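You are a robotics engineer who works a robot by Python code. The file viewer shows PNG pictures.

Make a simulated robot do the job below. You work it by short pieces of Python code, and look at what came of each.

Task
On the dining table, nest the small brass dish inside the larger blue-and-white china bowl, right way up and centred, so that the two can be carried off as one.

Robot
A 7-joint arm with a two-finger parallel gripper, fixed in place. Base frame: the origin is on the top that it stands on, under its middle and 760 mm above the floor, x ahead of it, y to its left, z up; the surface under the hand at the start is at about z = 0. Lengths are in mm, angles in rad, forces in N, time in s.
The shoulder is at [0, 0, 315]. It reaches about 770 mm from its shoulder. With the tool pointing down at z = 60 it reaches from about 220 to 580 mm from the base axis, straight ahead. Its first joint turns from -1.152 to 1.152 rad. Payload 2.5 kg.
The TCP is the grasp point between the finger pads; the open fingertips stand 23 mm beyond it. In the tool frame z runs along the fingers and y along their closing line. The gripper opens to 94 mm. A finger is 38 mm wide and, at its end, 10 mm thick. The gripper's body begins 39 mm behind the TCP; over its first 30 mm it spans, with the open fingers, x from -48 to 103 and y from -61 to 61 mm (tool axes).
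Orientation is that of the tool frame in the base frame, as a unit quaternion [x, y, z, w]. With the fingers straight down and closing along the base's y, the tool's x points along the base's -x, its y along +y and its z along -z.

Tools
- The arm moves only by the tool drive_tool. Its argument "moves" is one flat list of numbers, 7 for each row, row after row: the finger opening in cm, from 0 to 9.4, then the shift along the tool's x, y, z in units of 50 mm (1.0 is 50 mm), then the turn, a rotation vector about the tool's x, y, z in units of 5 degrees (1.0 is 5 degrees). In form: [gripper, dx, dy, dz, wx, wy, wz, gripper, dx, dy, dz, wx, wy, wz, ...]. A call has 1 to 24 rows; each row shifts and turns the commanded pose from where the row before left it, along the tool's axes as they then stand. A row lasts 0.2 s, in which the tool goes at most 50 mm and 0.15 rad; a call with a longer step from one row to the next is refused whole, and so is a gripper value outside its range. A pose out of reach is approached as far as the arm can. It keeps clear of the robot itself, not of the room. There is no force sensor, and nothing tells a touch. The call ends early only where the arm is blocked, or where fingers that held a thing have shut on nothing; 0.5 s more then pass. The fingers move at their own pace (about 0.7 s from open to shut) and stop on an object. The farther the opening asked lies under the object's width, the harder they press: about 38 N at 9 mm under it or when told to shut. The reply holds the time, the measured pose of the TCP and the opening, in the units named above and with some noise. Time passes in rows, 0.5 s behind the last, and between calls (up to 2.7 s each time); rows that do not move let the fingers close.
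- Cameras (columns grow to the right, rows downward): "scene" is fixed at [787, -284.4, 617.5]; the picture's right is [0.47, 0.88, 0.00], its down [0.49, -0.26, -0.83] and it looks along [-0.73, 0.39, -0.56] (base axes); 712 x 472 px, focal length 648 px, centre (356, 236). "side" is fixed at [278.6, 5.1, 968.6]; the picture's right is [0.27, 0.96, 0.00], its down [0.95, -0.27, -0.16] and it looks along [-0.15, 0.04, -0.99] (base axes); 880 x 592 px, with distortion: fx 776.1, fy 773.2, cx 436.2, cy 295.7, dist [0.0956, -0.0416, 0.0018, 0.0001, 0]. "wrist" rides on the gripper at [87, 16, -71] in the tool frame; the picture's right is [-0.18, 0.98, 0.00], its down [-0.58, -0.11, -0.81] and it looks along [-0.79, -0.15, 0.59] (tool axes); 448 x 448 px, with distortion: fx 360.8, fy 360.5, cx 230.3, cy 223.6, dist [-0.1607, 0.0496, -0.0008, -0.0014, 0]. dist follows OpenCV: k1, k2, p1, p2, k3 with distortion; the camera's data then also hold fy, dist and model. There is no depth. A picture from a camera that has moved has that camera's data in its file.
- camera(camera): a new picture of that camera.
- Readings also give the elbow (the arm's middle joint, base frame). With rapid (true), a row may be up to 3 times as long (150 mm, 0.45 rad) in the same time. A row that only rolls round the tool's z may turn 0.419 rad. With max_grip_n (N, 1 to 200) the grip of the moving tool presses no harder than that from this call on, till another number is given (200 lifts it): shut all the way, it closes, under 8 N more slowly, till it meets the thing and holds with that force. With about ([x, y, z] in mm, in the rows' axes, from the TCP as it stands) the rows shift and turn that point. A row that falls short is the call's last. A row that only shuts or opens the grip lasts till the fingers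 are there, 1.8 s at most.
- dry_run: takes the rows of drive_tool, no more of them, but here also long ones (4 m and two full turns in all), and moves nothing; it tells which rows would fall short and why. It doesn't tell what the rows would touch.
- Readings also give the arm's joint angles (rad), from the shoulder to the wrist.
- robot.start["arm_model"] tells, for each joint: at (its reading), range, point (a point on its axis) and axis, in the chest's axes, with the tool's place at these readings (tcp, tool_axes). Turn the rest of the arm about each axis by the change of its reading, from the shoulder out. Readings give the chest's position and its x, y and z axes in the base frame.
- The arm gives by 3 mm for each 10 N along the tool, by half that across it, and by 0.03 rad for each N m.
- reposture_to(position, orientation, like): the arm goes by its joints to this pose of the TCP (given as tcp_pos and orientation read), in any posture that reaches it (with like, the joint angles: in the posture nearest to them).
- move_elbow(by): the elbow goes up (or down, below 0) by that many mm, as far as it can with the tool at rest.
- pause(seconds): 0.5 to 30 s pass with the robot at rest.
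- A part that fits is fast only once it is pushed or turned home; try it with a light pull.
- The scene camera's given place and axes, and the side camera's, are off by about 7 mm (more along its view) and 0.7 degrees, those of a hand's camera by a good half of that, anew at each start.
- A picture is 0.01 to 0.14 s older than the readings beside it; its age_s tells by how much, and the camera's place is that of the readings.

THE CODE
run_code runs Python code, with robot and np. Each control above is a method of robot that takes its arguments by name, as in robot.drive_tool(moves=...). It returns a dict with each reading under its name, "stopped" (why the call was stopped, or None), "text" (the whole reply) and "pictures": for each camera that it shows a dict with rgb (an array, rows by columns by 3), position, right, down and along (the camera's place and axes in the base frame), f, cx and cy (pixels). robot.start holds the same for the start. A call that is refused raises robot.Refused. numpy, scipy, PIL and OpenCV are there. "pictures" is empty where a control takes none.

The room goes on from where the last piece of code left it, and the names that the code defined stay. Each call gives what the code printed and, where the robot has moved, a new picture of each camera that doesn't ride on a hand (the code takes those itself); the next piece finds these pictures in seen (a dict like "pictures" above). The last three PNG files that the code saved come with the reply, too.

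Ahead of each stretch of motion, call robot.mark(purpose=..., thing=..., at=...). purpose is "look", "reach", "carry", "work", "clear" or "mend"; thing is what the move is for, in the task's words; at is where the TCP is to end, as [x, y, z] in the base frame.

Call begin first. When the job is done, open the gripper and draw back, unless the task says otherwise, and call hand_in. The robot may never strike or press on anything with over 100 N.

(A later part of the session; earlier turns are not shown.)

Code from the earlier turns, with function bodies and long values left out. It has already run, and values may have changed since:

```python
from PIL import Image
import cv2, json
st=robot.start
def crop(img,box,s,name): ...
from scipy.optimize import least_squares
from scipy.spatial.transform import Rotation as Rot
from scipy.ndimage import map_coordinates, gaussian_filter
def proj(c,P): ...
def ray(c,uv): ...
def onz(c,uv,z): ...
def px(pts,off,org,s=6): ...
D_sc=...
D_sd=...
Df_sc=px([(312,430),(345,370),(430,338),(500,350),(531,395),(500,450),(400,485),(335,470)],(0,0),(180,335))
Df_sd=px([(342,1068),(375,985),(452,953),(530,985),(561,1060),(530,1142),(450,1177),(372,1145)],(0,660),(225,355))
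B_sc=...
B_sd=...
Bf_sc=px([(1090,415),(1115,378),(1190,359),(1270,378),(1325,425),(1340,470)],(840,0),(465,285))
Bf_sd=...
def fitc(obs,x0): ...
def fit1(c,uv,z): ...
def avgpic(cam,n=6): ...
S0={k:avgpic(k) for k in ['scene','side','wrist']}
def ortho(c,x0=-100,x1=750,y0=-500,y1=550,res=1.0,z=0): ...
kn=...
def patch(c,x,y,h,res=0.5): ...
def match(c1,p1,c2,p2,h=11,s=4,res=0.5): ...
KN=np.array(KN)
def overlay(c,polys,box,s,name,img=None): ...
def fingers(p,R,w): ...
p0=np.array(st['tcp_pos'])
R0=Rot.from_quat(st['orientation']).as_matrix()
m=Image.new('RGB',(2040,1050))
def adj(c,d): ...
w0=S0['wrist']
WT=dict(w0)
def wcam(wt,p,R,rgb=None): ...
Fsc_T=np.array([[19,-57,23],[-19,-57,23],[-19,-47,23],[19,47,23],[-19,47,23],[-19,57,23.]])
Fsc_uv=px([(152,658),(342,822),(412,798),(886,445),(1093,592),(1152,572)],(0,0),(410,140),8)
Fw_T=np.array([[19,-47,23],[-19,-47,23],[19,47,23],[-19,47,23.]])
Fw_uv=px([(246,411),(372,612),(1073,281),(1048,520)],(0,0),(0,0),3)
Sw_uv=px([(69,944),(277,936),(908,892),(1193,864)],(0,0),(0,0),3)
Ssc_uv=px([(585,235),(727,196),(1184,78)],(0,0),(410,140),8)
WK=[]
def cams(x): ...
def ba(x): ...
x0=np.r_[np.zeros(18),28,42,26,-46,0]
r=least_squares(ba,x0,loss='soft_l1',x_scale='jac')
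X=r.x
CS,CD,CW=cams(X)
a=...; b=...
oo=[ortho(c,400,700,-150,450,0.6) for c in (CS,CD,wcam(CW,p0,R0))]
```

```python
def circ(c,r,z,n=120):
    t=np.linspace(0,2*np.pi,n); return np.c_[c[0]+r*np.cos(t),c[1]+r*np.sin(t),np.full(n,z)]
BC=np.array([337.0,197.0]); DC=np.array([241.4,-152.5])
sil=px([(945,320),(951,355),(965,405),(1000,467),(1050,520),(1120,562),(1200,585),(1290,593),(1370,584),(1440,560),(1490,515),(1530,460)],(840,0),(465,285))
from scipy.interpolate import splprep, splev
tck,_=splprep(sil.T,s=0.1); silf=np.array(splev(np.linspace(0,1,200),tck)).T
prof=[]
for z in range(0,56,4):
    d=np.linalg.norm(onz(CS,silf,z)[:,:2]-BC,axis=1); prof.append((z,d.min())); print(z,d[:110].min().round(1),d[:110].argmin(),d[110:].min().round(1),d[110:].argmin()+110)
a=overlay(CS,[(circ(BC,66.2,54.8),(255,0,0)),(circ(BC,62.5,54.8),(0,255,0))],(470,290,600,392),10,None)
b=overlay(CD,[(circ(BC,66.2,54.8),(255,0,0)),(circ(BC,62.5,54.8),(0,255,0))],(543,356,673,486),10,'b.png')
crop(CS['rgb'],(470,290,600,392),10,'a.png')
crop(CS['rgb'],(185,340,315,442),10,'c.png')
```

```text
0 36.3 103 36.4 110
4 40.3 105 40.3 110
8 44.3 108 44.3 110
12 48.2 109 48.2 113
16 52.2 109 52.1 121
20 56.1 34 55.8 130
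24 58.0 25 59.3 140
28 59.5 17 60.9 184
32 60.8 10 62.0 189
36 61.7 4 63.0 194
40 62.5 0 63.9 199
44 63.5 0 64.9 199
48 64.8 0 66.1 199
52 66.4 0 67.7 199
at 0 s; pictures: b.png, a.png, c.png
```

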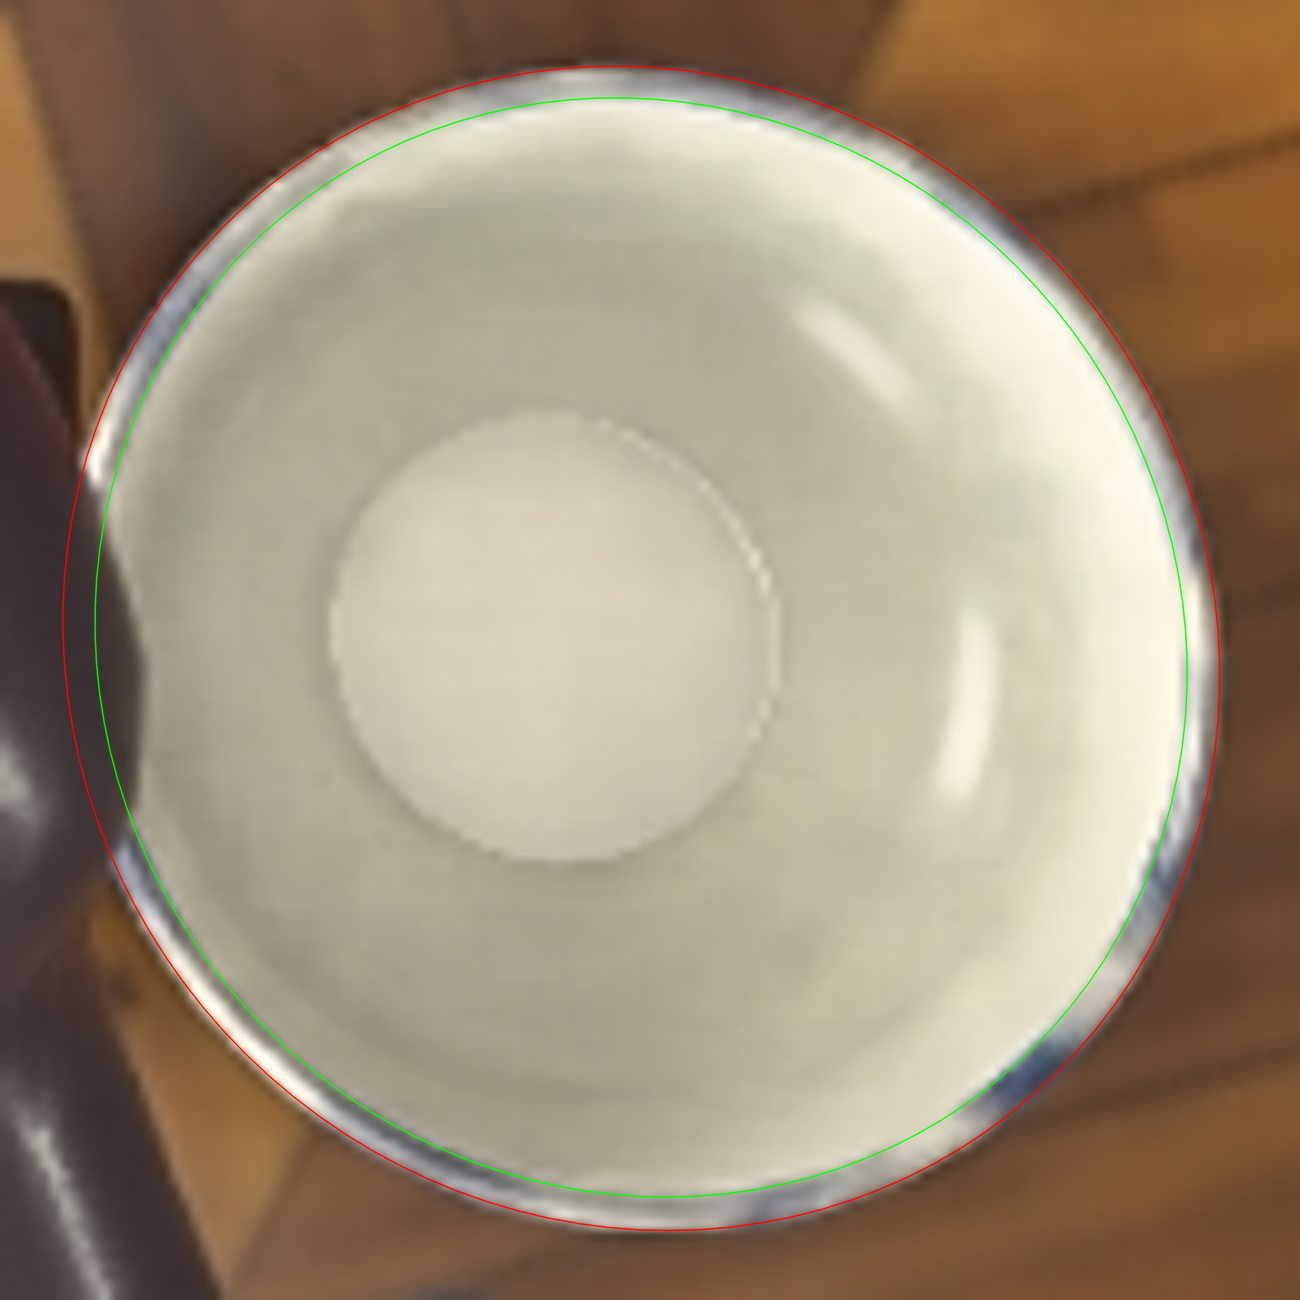

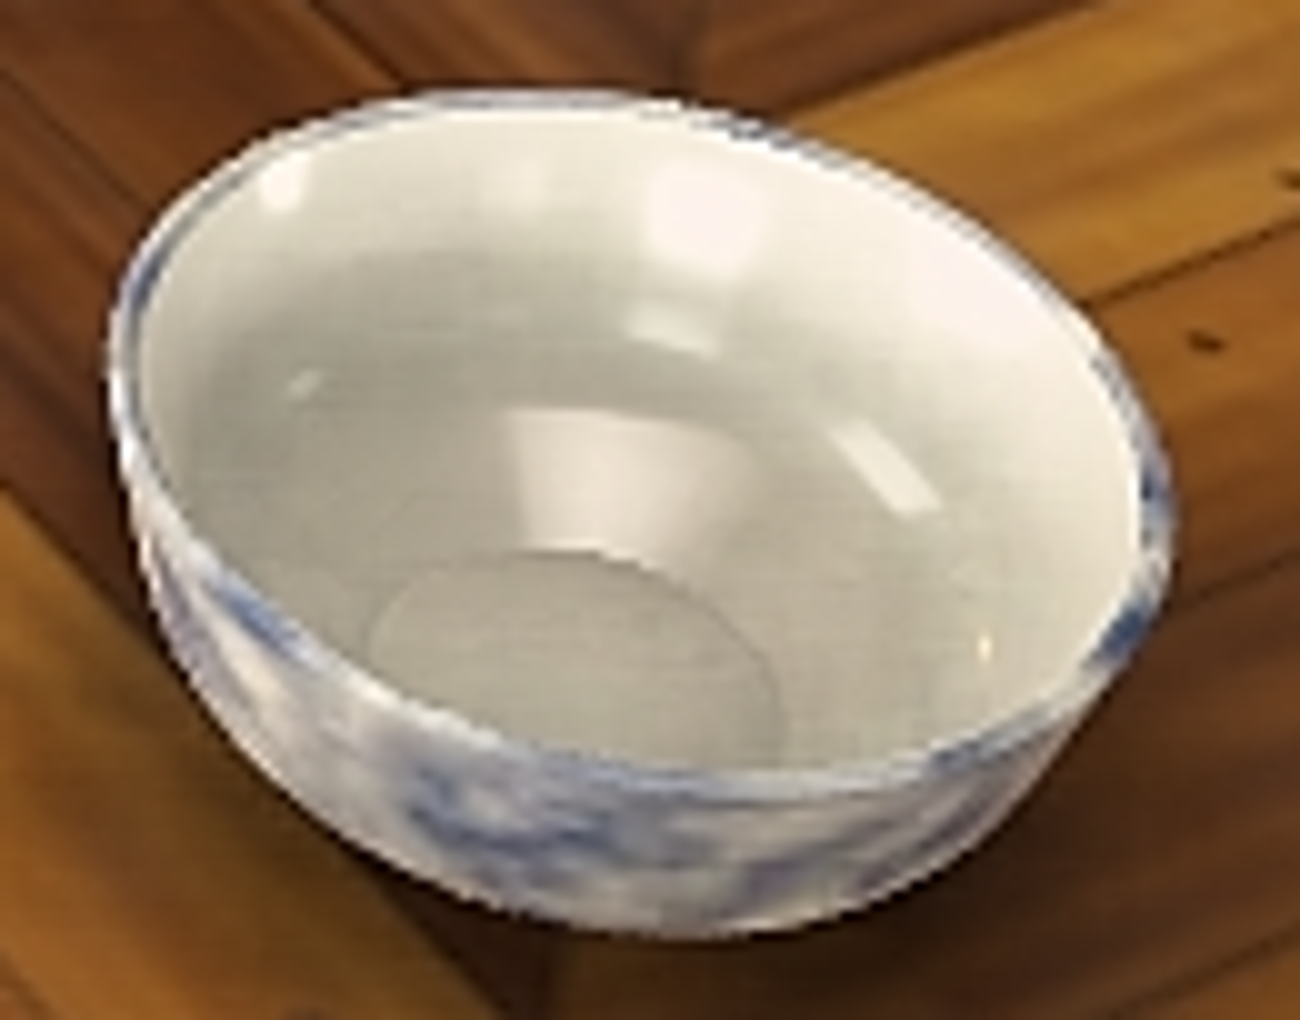

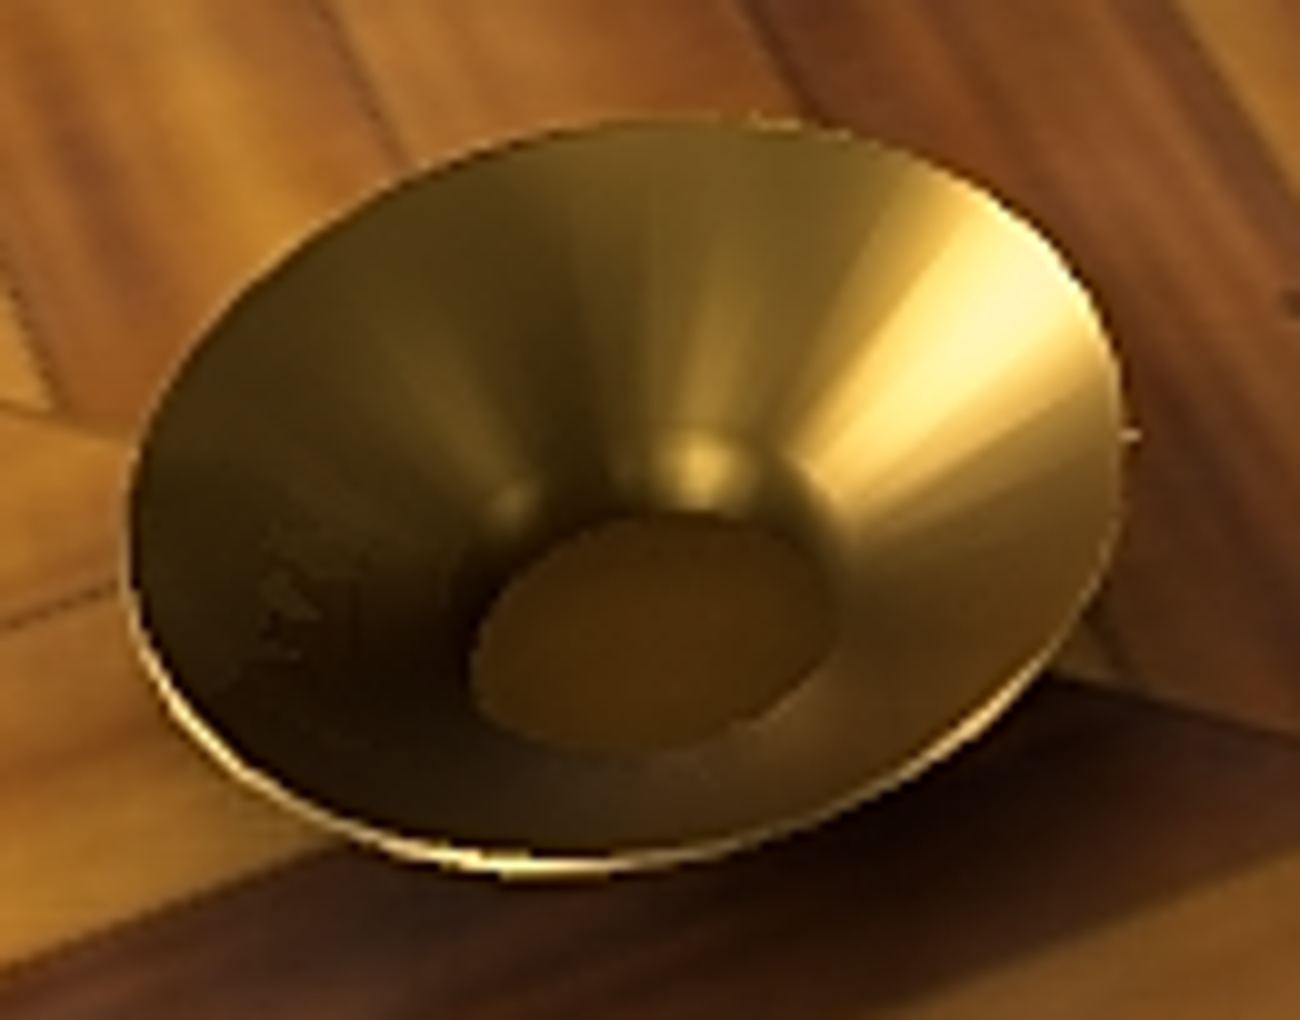

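```python
Z=np.array([0,0,1.])
def ori(az,slope):
    # az: direction from vessel centre to the hand; slope: finger angle below horizontal
    a=np.radians(az); s=np.radians(slope); u=np.array([np.cos(a),np.sin(a),0])
    z=-u*np.cos(s)-Z*np.sin(s); y=u*np.sin(s)-Z*np.cos(s)
    return np.c_[np.cross(y,z),y,z]
def ease(n):
    t=np.arange(1,n+1)/n; return t*t*(3-2*t)
def bez(P,s):
    P=[np.array(p,float) for p in P]
    while len(P)>1: P=[(1-s)*a+s*b for a,b in zip(P,P[1:])]
    return P[0]
def slerp(Ra,Rb,s): return Ra@Rot.from_rotvec(s*Rot.from_matrix(Ra.T@Rb).as_rotvec()).as_matrix()
def path(P,Ra,Rb,ga,gb,n):
    ss=np.linspace(0,1,400); Q=np.array([bez(P,s) for s in ss]); L=np.r_[0,np.cumsum(np.linalg.norm(np.diff(Q,axis=0),axis=1))]+ss*1e-6; L/=L[-1]
    return [(bez(P,np.interp(s,L,ss)),slerp(Ra,Rb,s),ga+(gb-ga)*s) for s in ease(n)]
def rows(poses,p,R):
    out=[]
    for q,S,g in poses:
        d=R.T@(q-p); w=Rot.from_matrix(R.T@S).as_rotvec()
        out.append([g/10,*(d/50),*(np.degrees(w)/5)]); p,R=q,S
    return np.array(out)
cmd=[p0.copy(),R0.copy()]
def meas(r): return np.array(r['tcp_pos']),Rot.from_quat(r['orientation']).as_matrix()
def go(poses,**kw):
    m=rows(poses,*cmd)
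    r=robot.drive_tool(moves=[float(v) for v in m.ravel()],**kw)
    cmd[0],cmd[1]=poses[-1][0].copy(),poses[-1][1].copy()
    p,R=meas(r); print(r['text']); print('stopped',r['stopped'],'err',p-cmd[0],np.degrees(Rot.from_matrix(cmd[1].T@R).as_rotvec()))
    return r
AZ=62; U=np.array([np.cos(np.radians(AZ)),np.sin(np.radians(AZ)),0])
Rg=ori(AZ,38); rimp=np.r_[DC,33.3]+59.5*U
pre=rimp-Rg[:,2]*(23+22)
A=path([p0,pre-Rg[:,2]*90,pre],R0,Rg,94,22,14)
m=rows(A,*cmd); print(np.linalg.norm(m[:,1:4],axis=1).max()*50,np.radians(np.linalg.norm(m[:,4:],axis=1).max()*5),pre)
print(robot.dry_run(moves=[float(v) for v in m.ravel()]))
g=rimp-Rg[:,2]*10; Rp=ori(AZ,58); pp=np.r_[BC,78]+63*U
B=A+[(g,Rg,22),(g+Z*90,Rg,22),(pp+Z*60,Rp,22),(pp,Rp,22),(pp+Z*40,ori(AZ,90),22),(np.r_[BC,55],ori(AZ,90),22)]
print(robot.dry_run(moves=[float(v) for v in rows(B,*cmd).ravel()])['text'])
```

```text
32.74837935114822 0.10882465603211727 [285.981 -68.655  61.005]
{'stopped': None, 'text': 'every row is in reach', 'every row is in reach': '', 'pictures': {}}
every row is in reach
at 0 s; pictures: scene, side
```

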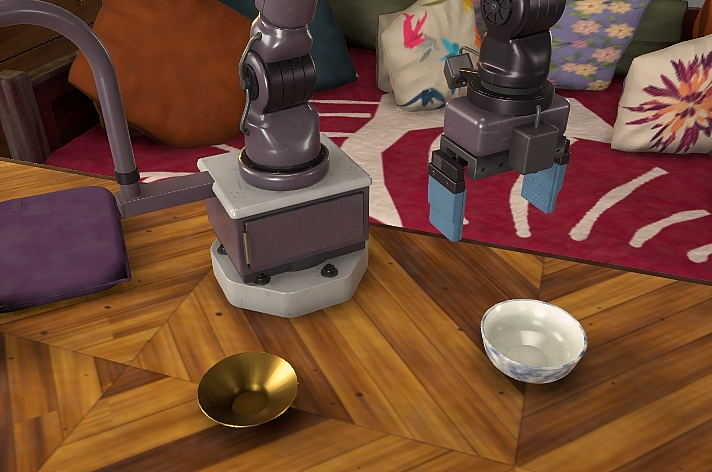

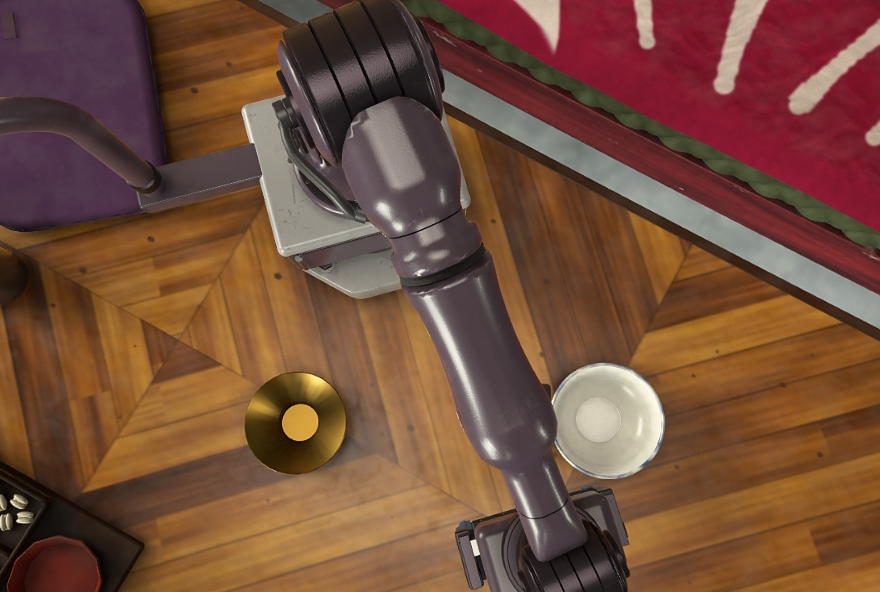

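```python
robot.mark(purpose='reach',thing='small brass dish',at=[float(v) for v in g])
r1=go(A)
S1={k:avgpic(k,4) for k in ['scene','side','wrist']}
p1,R1=meas(r1)
def views(S,p,R,X):
    a,b,w=cams(X); a['rgb']=S['scene']['rgb']; b['rgb']=S['side']['rgb']
    return a,b,wcam(w,p,R,S['wrist']['rgb'])
a,b,w=views(S1,p1,R1,X)
pl=fingers(p1,R1,r1['grip_width'])+[(circ(DC,59.8,34.1),(255,0,0)),(circ(DC,22,5.5),(255,0,0))]
overlay(w,pl,(0,0,448,448),3,'w.png'); overlay(a,pl,(185,280,405,440),6,'a.png'); overlay(b,pl,(235,340,475,510),6,'b.png')
```

```text
t: 3.3
tcp_pos: [286.0, -68.2, 60.2]
orientation: [0.22, 0.872, -0.424, -0.108]
grip_width: 22.9
joint angles: [-0.447, 1.044, -0.344, 1.944, -0.497, 0.867, 1.126]
elbow: [251.1, 110.0, 444.1]
joints allow a turn about the tool's z of: [2.967, -4.538]
chest position: [-0.1, 0.1, 315.1]
chest axes: [[1.0, 0.0, 0.0], [0.0, 1.0, 0.0], [0.0, 0.0, 1.0]]
stopped None err [ 0.019  0.455 -0.805] [-0.113  0.354  0.147]
at 3 s; pictures: scene, side, w.png, a.png, b.png
```

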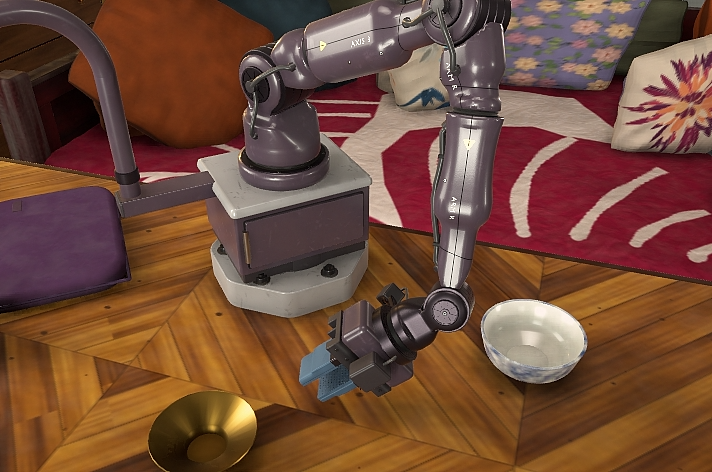

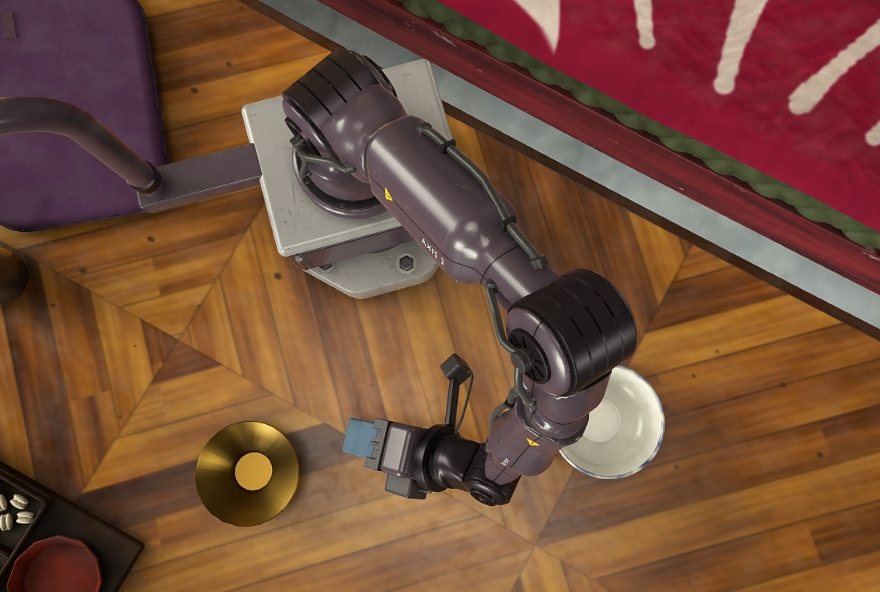

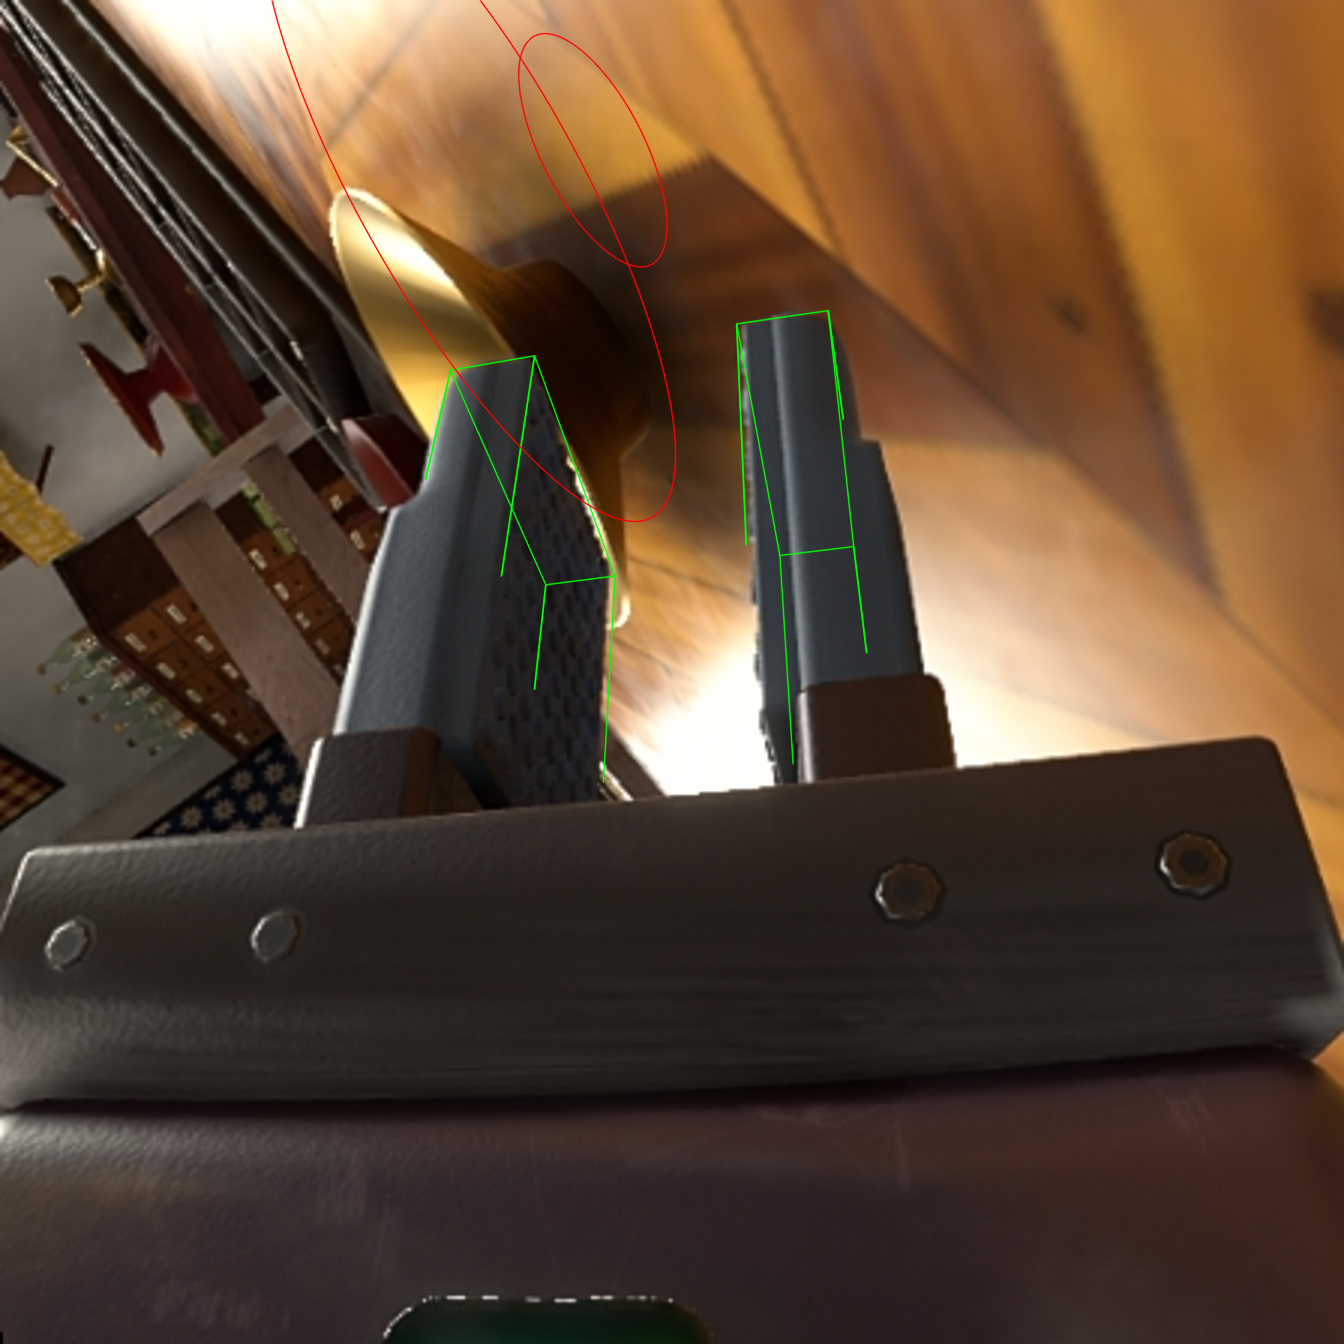

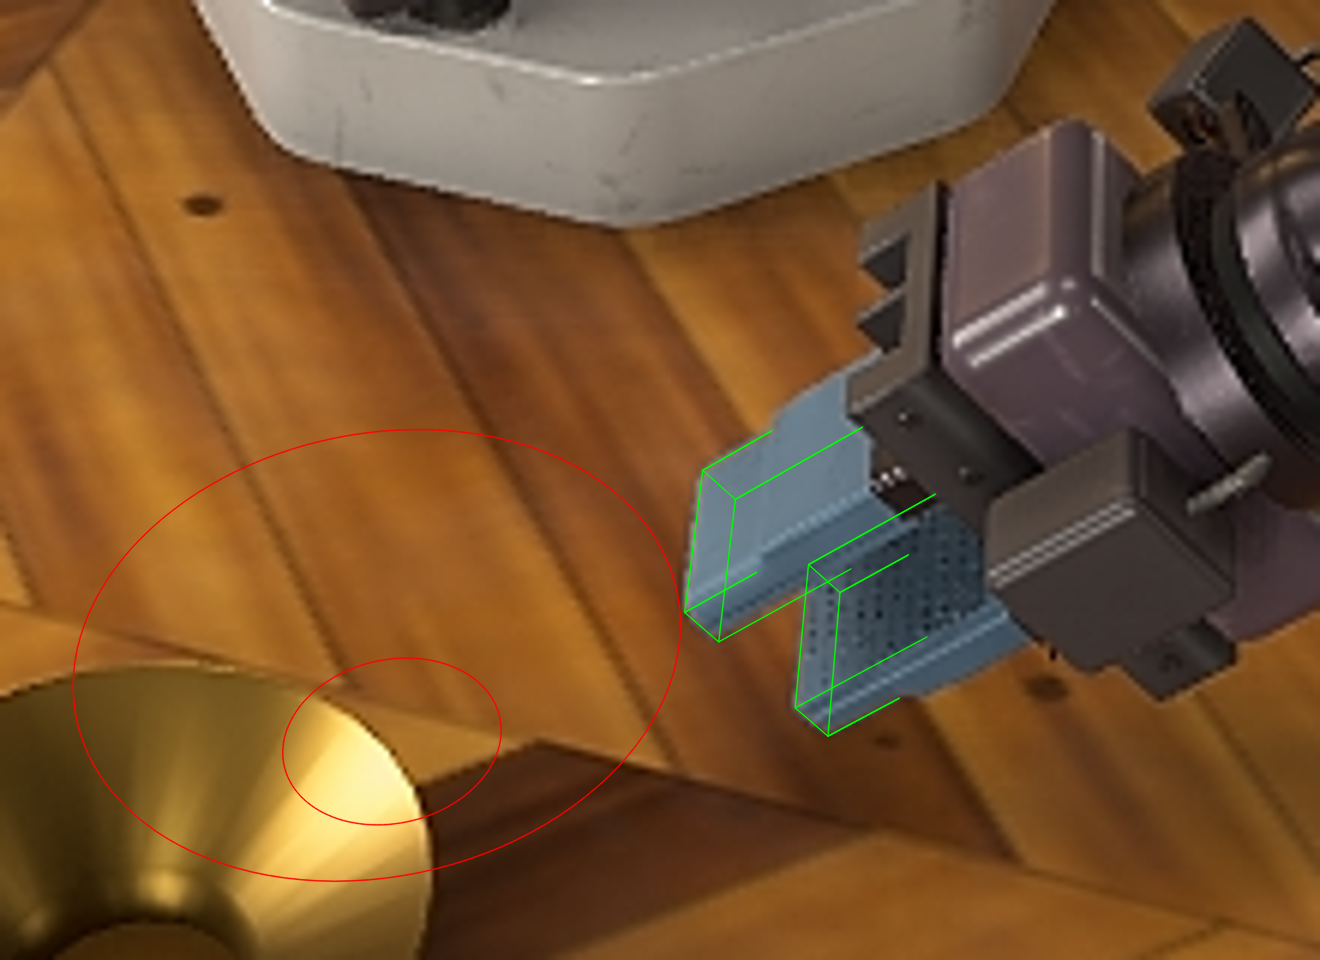

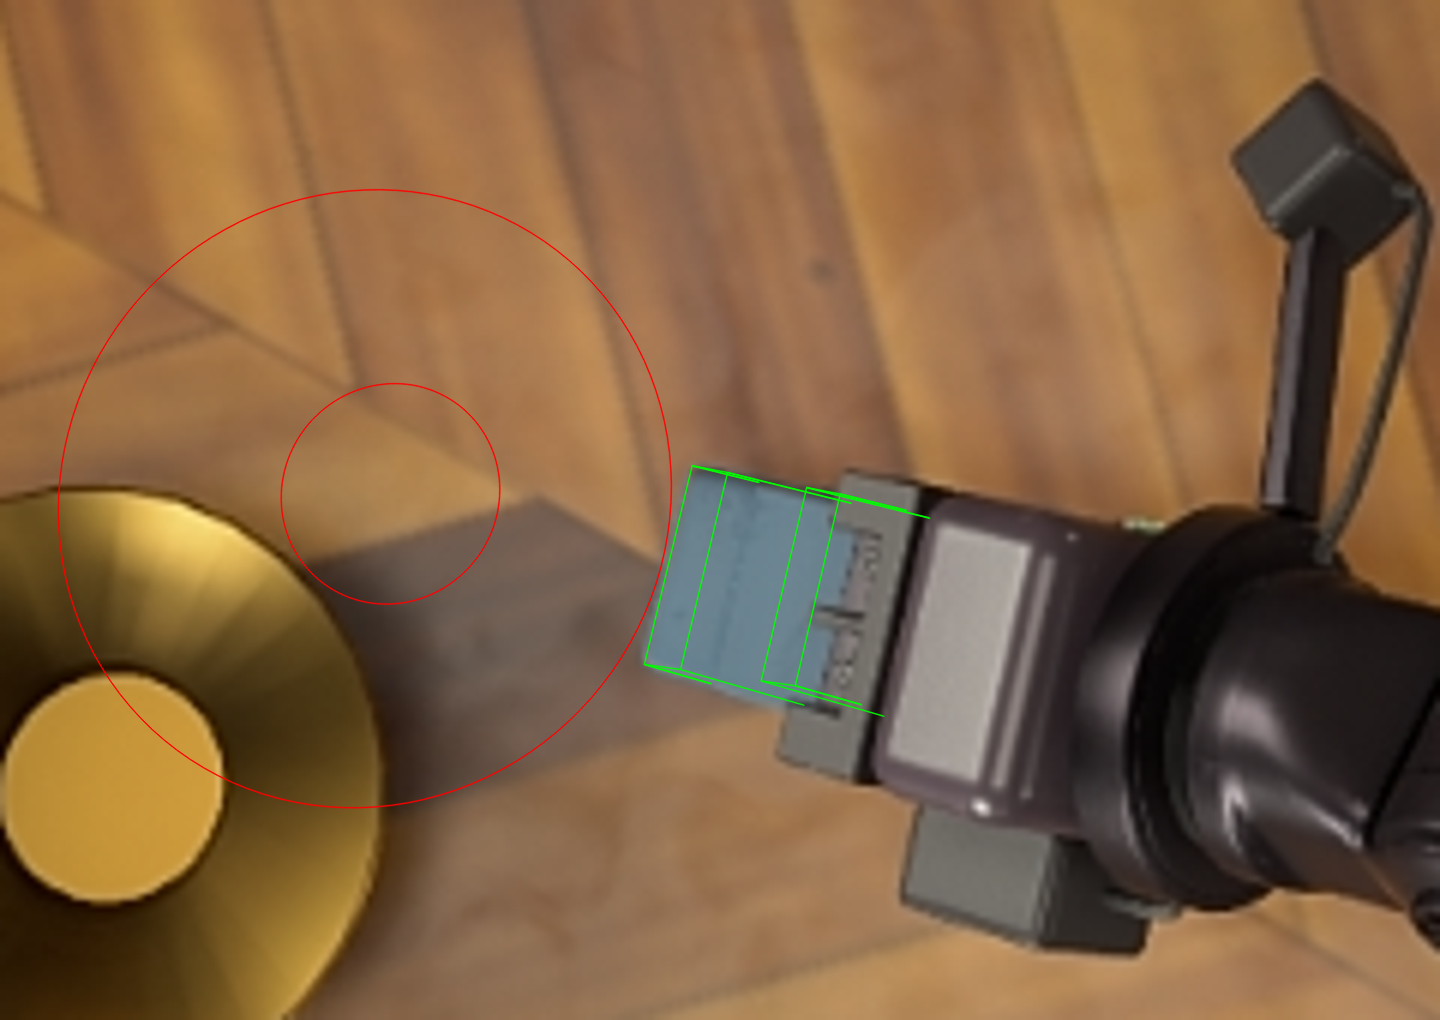

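```python
S1b={k:avgpic(k,6) for k in ['scene','side','wrist']}
for k in S1b: print(k,np.abs(S1b[k]['rgb'].astype(float)-S1[k]['rgb']).mean(),(np.abs(S1b[k]['rgb'].astype(float)-S1[k]['rgb']).max(2)>30).sum())
for k in ['scene','side']: print(k,(np.abs(S1b[k]['rgb'].astype(float)-seen[k]['rgb']).max(2)>30).sum())
print('bowl change',np.abs(S1b['scene']['rgb'][295:385,480:590].astype(float)-S0['scene']['rgb'][295:385,480:590]).mean())
crop(S1b['scene']['rgb'],(140,380,270,472),10,'a.png'); crop(S1b['side']['rgb'],(185,412,310,537),10,'b.png')
im=(255*(S1b['wrist']['rgb']/255.)**0.55).astype(np.uint8)
crop(im,(90,50,250,220),8,'w.png')
```

```text
scene 0.38835658287310354 0
side 0.38818847256347255 0
wrist 1.747752909757653 0
scene 0
side 13
bowl change 5.151178451178451
at 3 s; pictures: a.png, b.png, w.png
```

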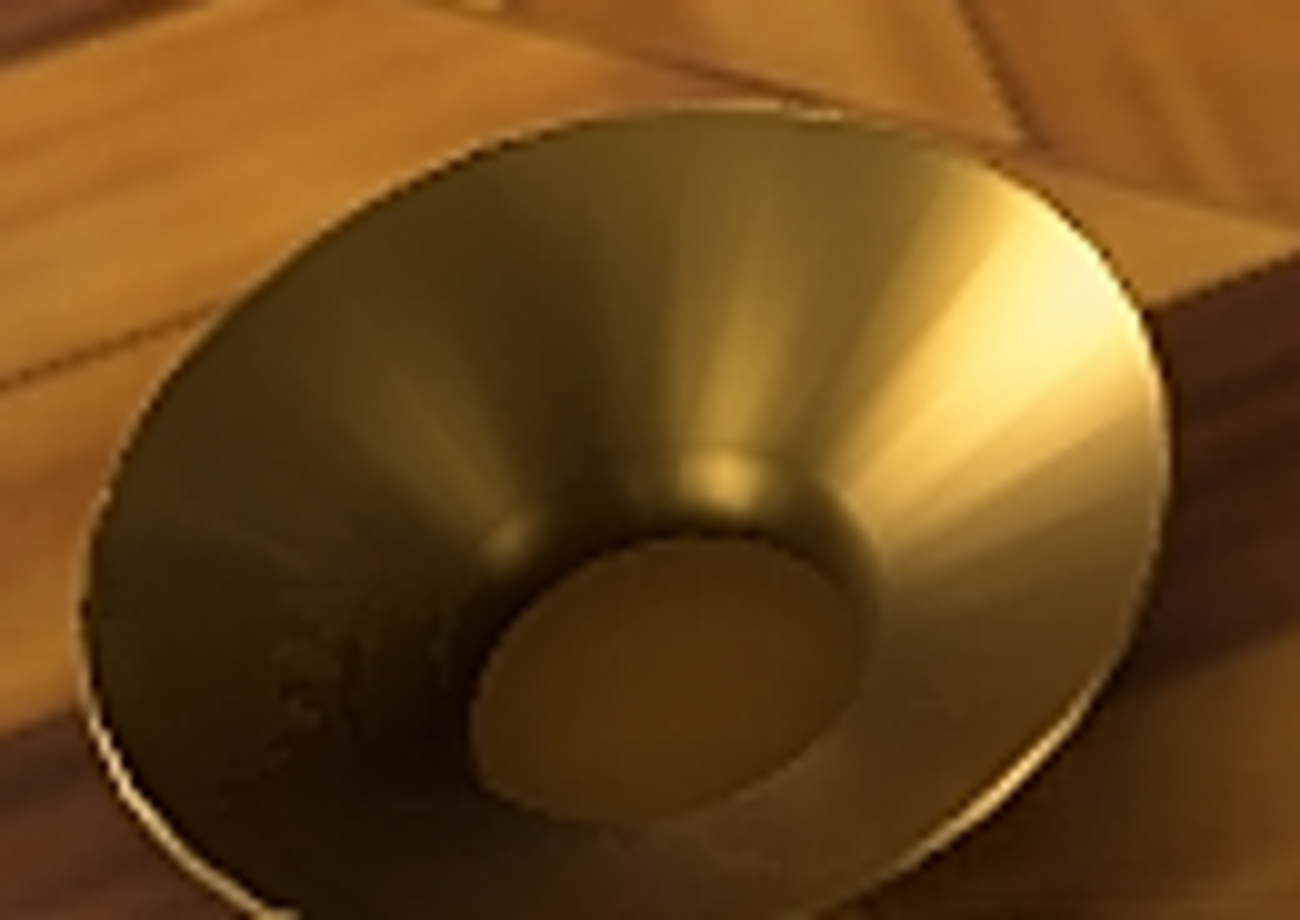

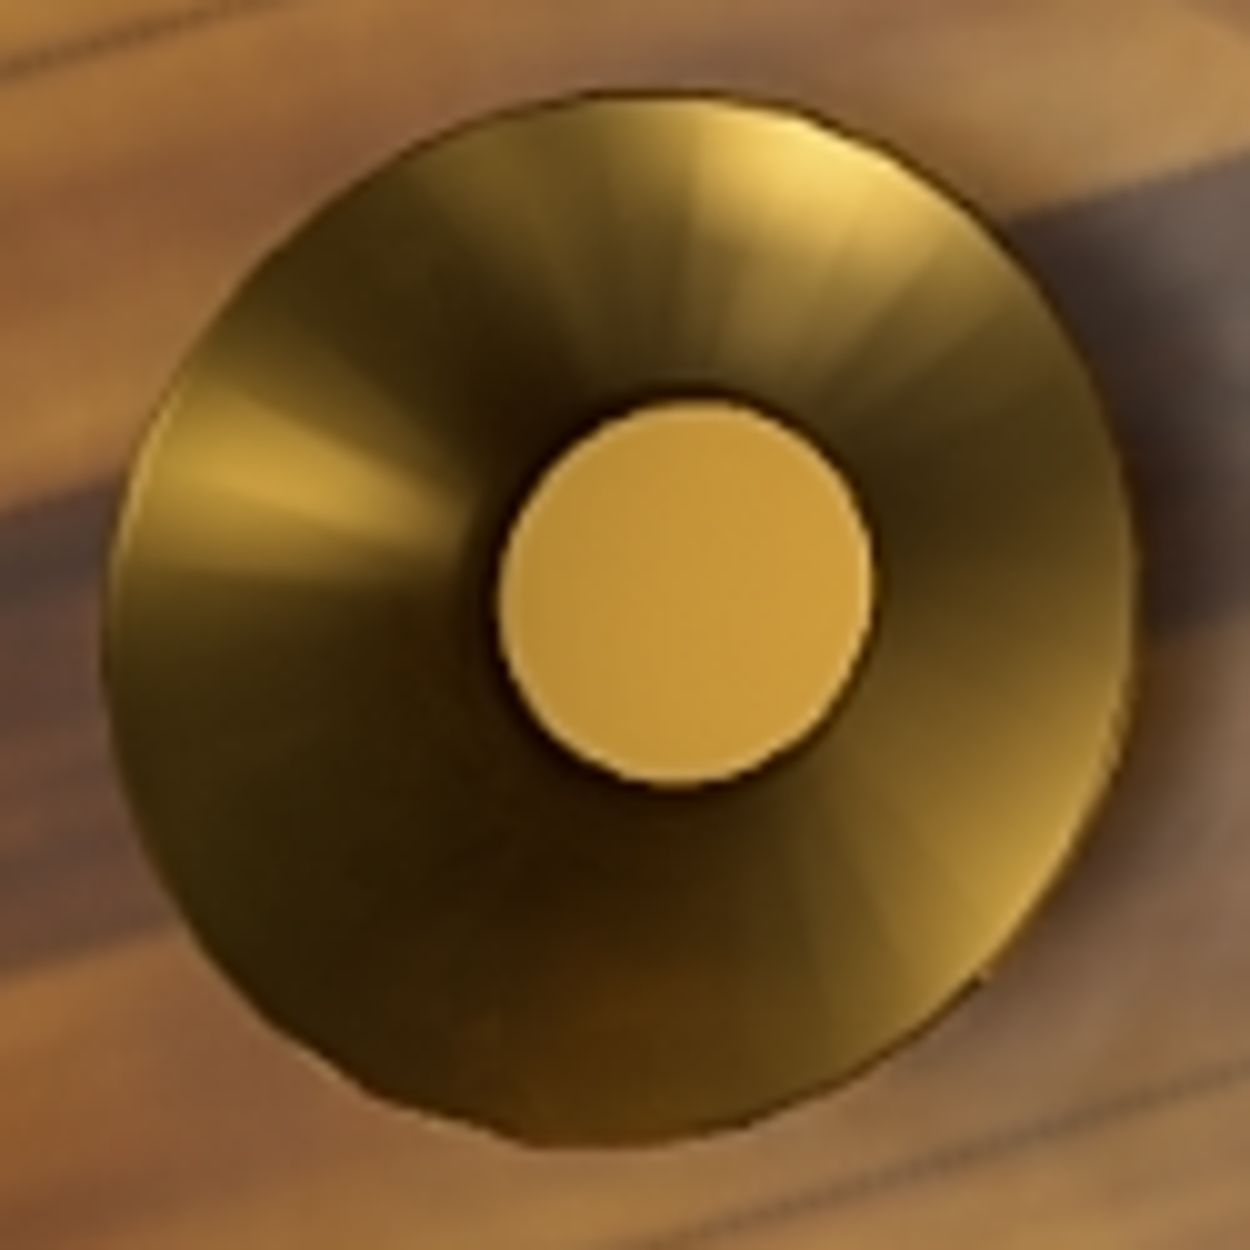

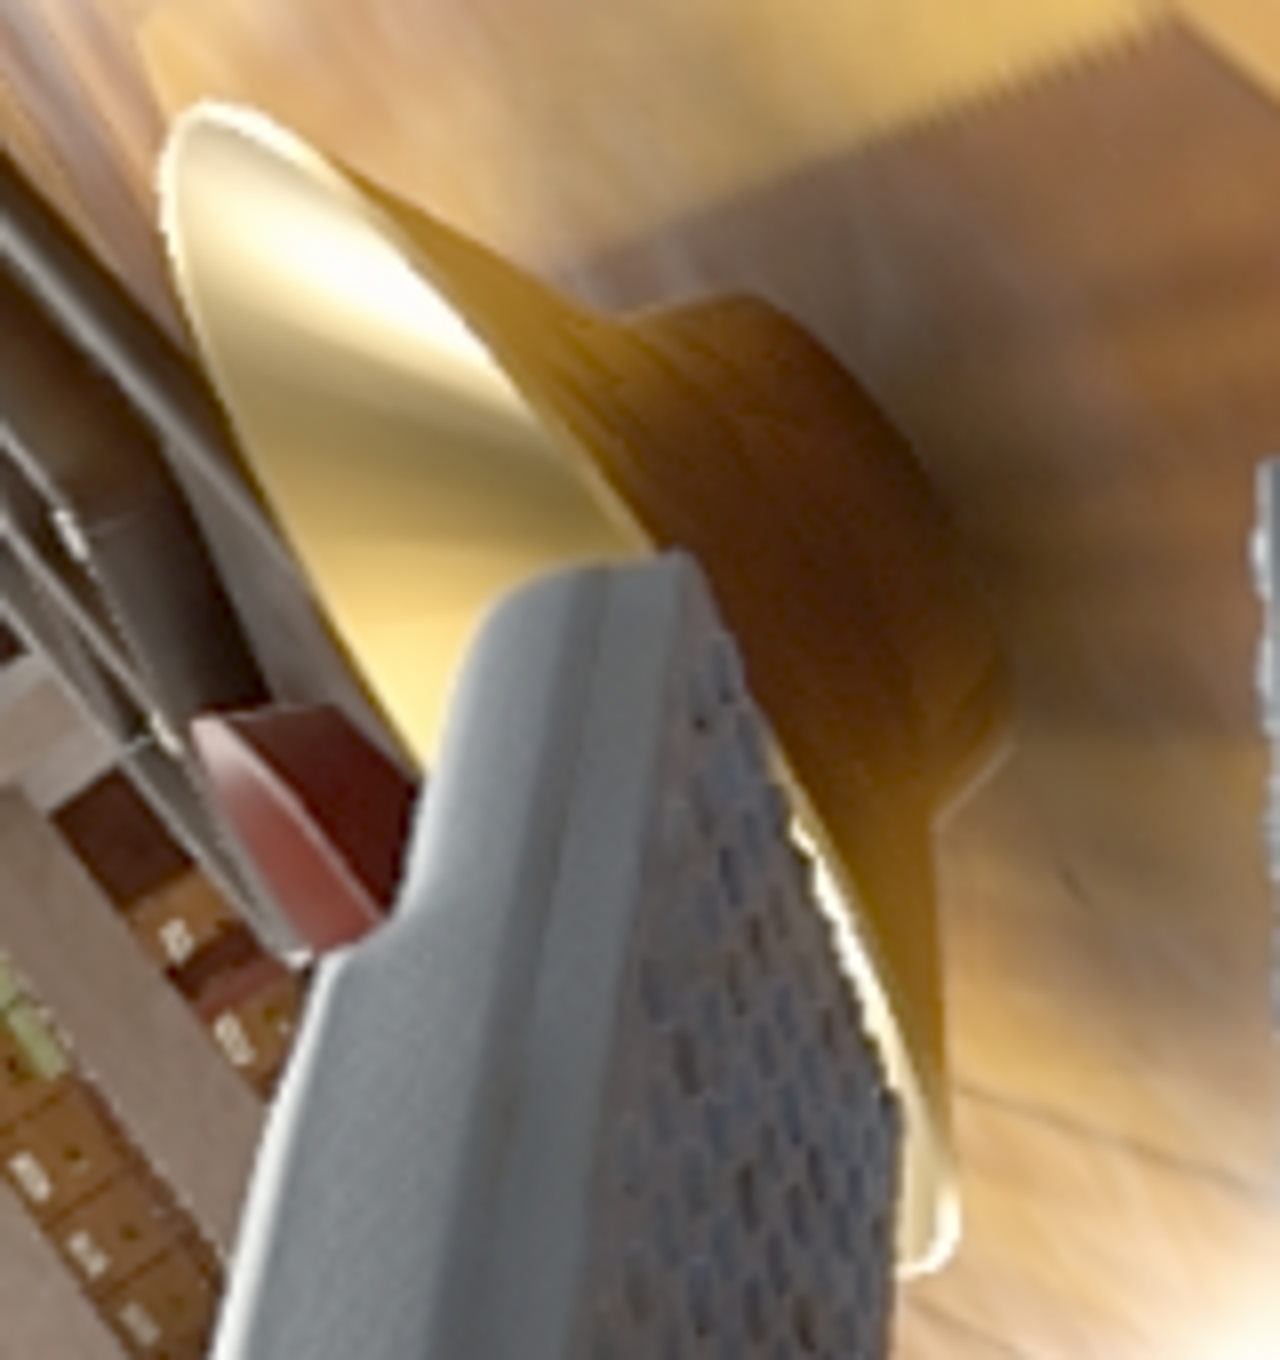

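```python
def shift(i0,i1,box):
    f=lambda i:np.log(i[box[1]:box[3],box[0]:box[2]].astype(np.float32).mean(2)+10)
    W=np.eye(2,3,dtype=np.float32)
    cc,W=cv2.findTransformECC(f(i0),f(i1),W,cv2.MOTION_TRANSLATION,(3,100,1e-6),None,3); return W[:,2].round(2),round(cc,3)
for n,bx in [('bowl',(475,293,595,390)),('base',(205,230,320,320)),('cushion',(620,50,710,160)),('purple',(10,190,140,310)),('table',(590,290,710,460))]: print('scene',n,shift(S0['scene']['rgb'],S1b['scene']['rgb'],bx))
for n,bx in [('bowl',(612,380,675,485)),('tray',(0,470,150,590)),('sofa',(630,0,870,150)),('purple',(10,100,200,240))]: print('side',n,shift(S0['side']['rgb'],S1b['side']['rgb'],bx))
D2_sc=px([(78,640),(105,480),(170,370),(300,245),(480,148),(740,100),(900,125),(1050,200),(1140,310),(1171,450),(1140,610),(1080,725),(980,825),(880,888),(260,918),(170,862),(105,770)],(0,0),(140,380),10)
D2_sd=px([(100,640),(130,460),(210,315),(350,180),(500,110),(660,86),(820,115),(980,205),(1090,370),(1140,590),(1110,775),(985,980),(820,1105),(600,1152),(380,1100),(220,980),(130,810)],(0,0),(185,412),10)
D2f_sc=px([(470,720),(510,615),(600,555),(710,537),(820,568),(872,660),(825,750),(720,808),(610,824),(510,795)],(0,0),(140,380),10)
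D2f_sd=px([(497,600),(550,465),(695,398),(820,450),(876,580),(825,720),(680,789),(550,735)],(0,0),(185,412),10)
D2_w=px([(205,102),(165,150),(165,240),(215,400),(300,590),(400,755),(270,122),(400,235),(520,390),(630,535),(800,805),(900,1040),(955,1200),(945,1255),(910,1275)],(0,0),(90,50),8)
D2_sil=px([(350,172),(430,218),(520,270),(600,315),(625,318),(680,303),(735,292),(947,1100),(942,1000),(937,900),(934,830),(970,790),(1012,742)],(0,0),(90,50),8)
D2_foot=px([(745,293),(800,328),(870,405),(930,500),(985,620),(1013,730)],(0,0),(90,50),8)
def camtcp(wp):
    Rw=np.c_[wp['right'],wp['down'],wp['along']]; Rt=np.c_[WT['right'],WT['down'],WT['along']]
    R=Rot.from_matrix(Rw@Rt.T).as_matrix(); return wp['position']-R@WT['position'],R
pc,Rc=camtcp(S1b['wrist']); print(pc,p1,np.degrees(Rot.from_matrix(R1.T@Rc).as_rotvec()))
a,b,w=views(S1b,pc,Rc,X)
print(fitc([(a,D2_sc),(b,D2_sd)],[280,-220,34,60]),fitc([(a,D2f_sc),(b,D2f_sd)],[280,-220,4,22]))
print(fitc([(a,D2_sc),(b,D2_sd),(w,D2_w)],[280,-220,34,60]))
for z in (32,33,34,35,36): print(z,fit1(a,D2_sc,z),fit1(b,D2_sd,z),fit1(w,D2_w,z))
print('foot',fit1(w,D2_foot,0))
```

```text
scene bowl (array([ 0.03, -0.03], dtype=float32), 0.998)
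scene base (array([0.02, 0.03], dtype=float32), 0.998)
scene cushion (array([-0.,  0.], dtype=float32), 1.0)
scene purple (array([-0.  , -0.06], dtype=float32), 0.992)
scene table (array([-2.63,  1.01], dtype=float32), 0.572)
side bowl (array([ 0.14, -0.04], dtype=float32), 0.975)
side tray (array([ 0., -0.], dtype=float32), 1.0)
side sofa (array([ 0.01, -0.01], dtype=float32), 1.0)
side purple (array([-0.05,  0.05], dtype=float32), 0.984)
[286.032 -68.718  60.446] [286.  -68.2  60.2] [-0.063 -0.144 -0.052]
(array([ 282.3, -219.4,   35.3,   60. ]), np.float64(0.56)) (array([ 282.4, -218.9,    6.8,   21.7]), np.float64(1.11))
(array([ 282.1, -219.3,   35.3,   60.3]), np.float64(1.14))
32 (array([ 279.6, -218.6,   60.4]), np.float64(0.42)) (array([ 282.1, -220.8,   60.1]), np.float64(0.35)) (array([ 284.3, -234.2,   64.5]), np.float64(1.75))
33 (array([ 280.5, -218.7,   60.3]), np.float64(0.42)) (array([ 282.1, -220.6,   60. ]), np.float64(0.35)) (array([ 283.5, -229.7,   63.4]), np.float64(1.72))
34 (array([ 281.3, -218.8,   60.2]), np.float64(0.42)) (array([ 282.1, -220.3,   60. ]), np.float64(0.35)) (array([ 282.8, -225.2,   62.4]), np.float64(1.69))
35 (array([ 282.2, -218.9,   60.1]), np.float64(0.42)) (array([ 282.1, -220.1,   59.9]), np.float64(0.35)) (array([ 282.1, -220.7,   61.3]), np.float64(1.66))
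36 (array([ 283.1, -219. ,   60. ]), np.float64(0.42)) (array([ 282.1, -219.8,   59.8]), np.float64(0.35)) (array([ 281.4, -216.2,   60.2]), np.float64(1.63))
foot (array([ 281.9, -223.6,   26.7]), np.float64(0.39))
at 3 s; pictures: none, as the robot has not moved
```

```python
d1=np.clip(128+3*(S1b['scene']['rgb'].astype(float)-S0['scene']['rgb']),0,255).astype(np.uint8)
d2=np.clip(128+3*(S1b['side']['rgb'].astype(float)-S0['side']['rgb']),0,255).astype(np.uint8)
m=Image.new('RGB',(1592,592)); m.paste(Image.fromarray(d1),(0,0)); m.paste(Image.fromarray(d2),(712,0)); m.save('a.png')
from scipy.spatial import cKDTree
def cdist(c,P,uv):
    q=proj(c,P); d,i=cKDTree(q[:-1]).query(uv); t=q[i+1]-q[i]; t/=np.linalg.norm(t,axis=1,keepdims=True)
    e=uv-q[i]; return e[:,0]*t[:,1]-e[:,1]*t[:,0]
def conegap(c,uv,C,r0,z0,r1,z1):
    zs=np.linspace(z0,z1,60); return np.min([np.linalg.norm(onz(c,uv,z)[:,:2]-C,axis=1)-(r0+(r1-r0)*(z-z0)/(z1-z0)) for z in zs],0)
def res(v):
    C=v[:2]; h,R,rk,zk,rf,tl=v[2:8]; ww=adj(w,v[8:14])
    return np.r_[cdist(a,circ(C,R,h,900),D2_sc),cdist(b,circ(C,R,h,900),D2_sd),cdist(ww,circ(C,R,h,900),D2_w[[0,1,2,3,4,5,7,8,9,10,11,13,14]]),cdist(ww,circ(C,rf,0,900),D2_foot),
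      conegap(ww,D2_sil[[0,1,2,3,7,8,9,10]],C,rk,zk,R,h-tl)*1.5,conegap(ww,D2_sil[[4,5,6,10,11,12]],C,rf,0,rk,zk)*1.5,v[8:11]/1.5,v[11:14]/0.005,(tl-1)/1]
rr=least_squares(res,np.r_[282,-220,35,60,30,12,26,1,np.zeros(6)],x_scale=np.r_[np.ones(11),np.ones(3)*.005]); print(rr.x,np.sqrt(np.mean(rr.fun**2)))
v=rr.x; print('slope',np.degrees(np.arctan2(v[2]-v[7]-v[5],v[3]-v[4])))
overlay(adj(w,v[8:14]),[(circ(v[:2],v[3],v[2]),(255,0,0)),(circ(v[:2],v[4],v[5]),(0,255,0)),(circ(v[:2],v[6],0),(0,255,255))],(90,50,250,220),7,'w.png',im)
```

```text
[ 282.022 -219.522   34.584   59.966   27.493   11.204   25.072    0.533    0.069    0.573    0.63     0.003    0.001    0.   ] 0.4936931834907541
slope 35.128905091261636
at 3 s; pictures: a.png, w.png
```

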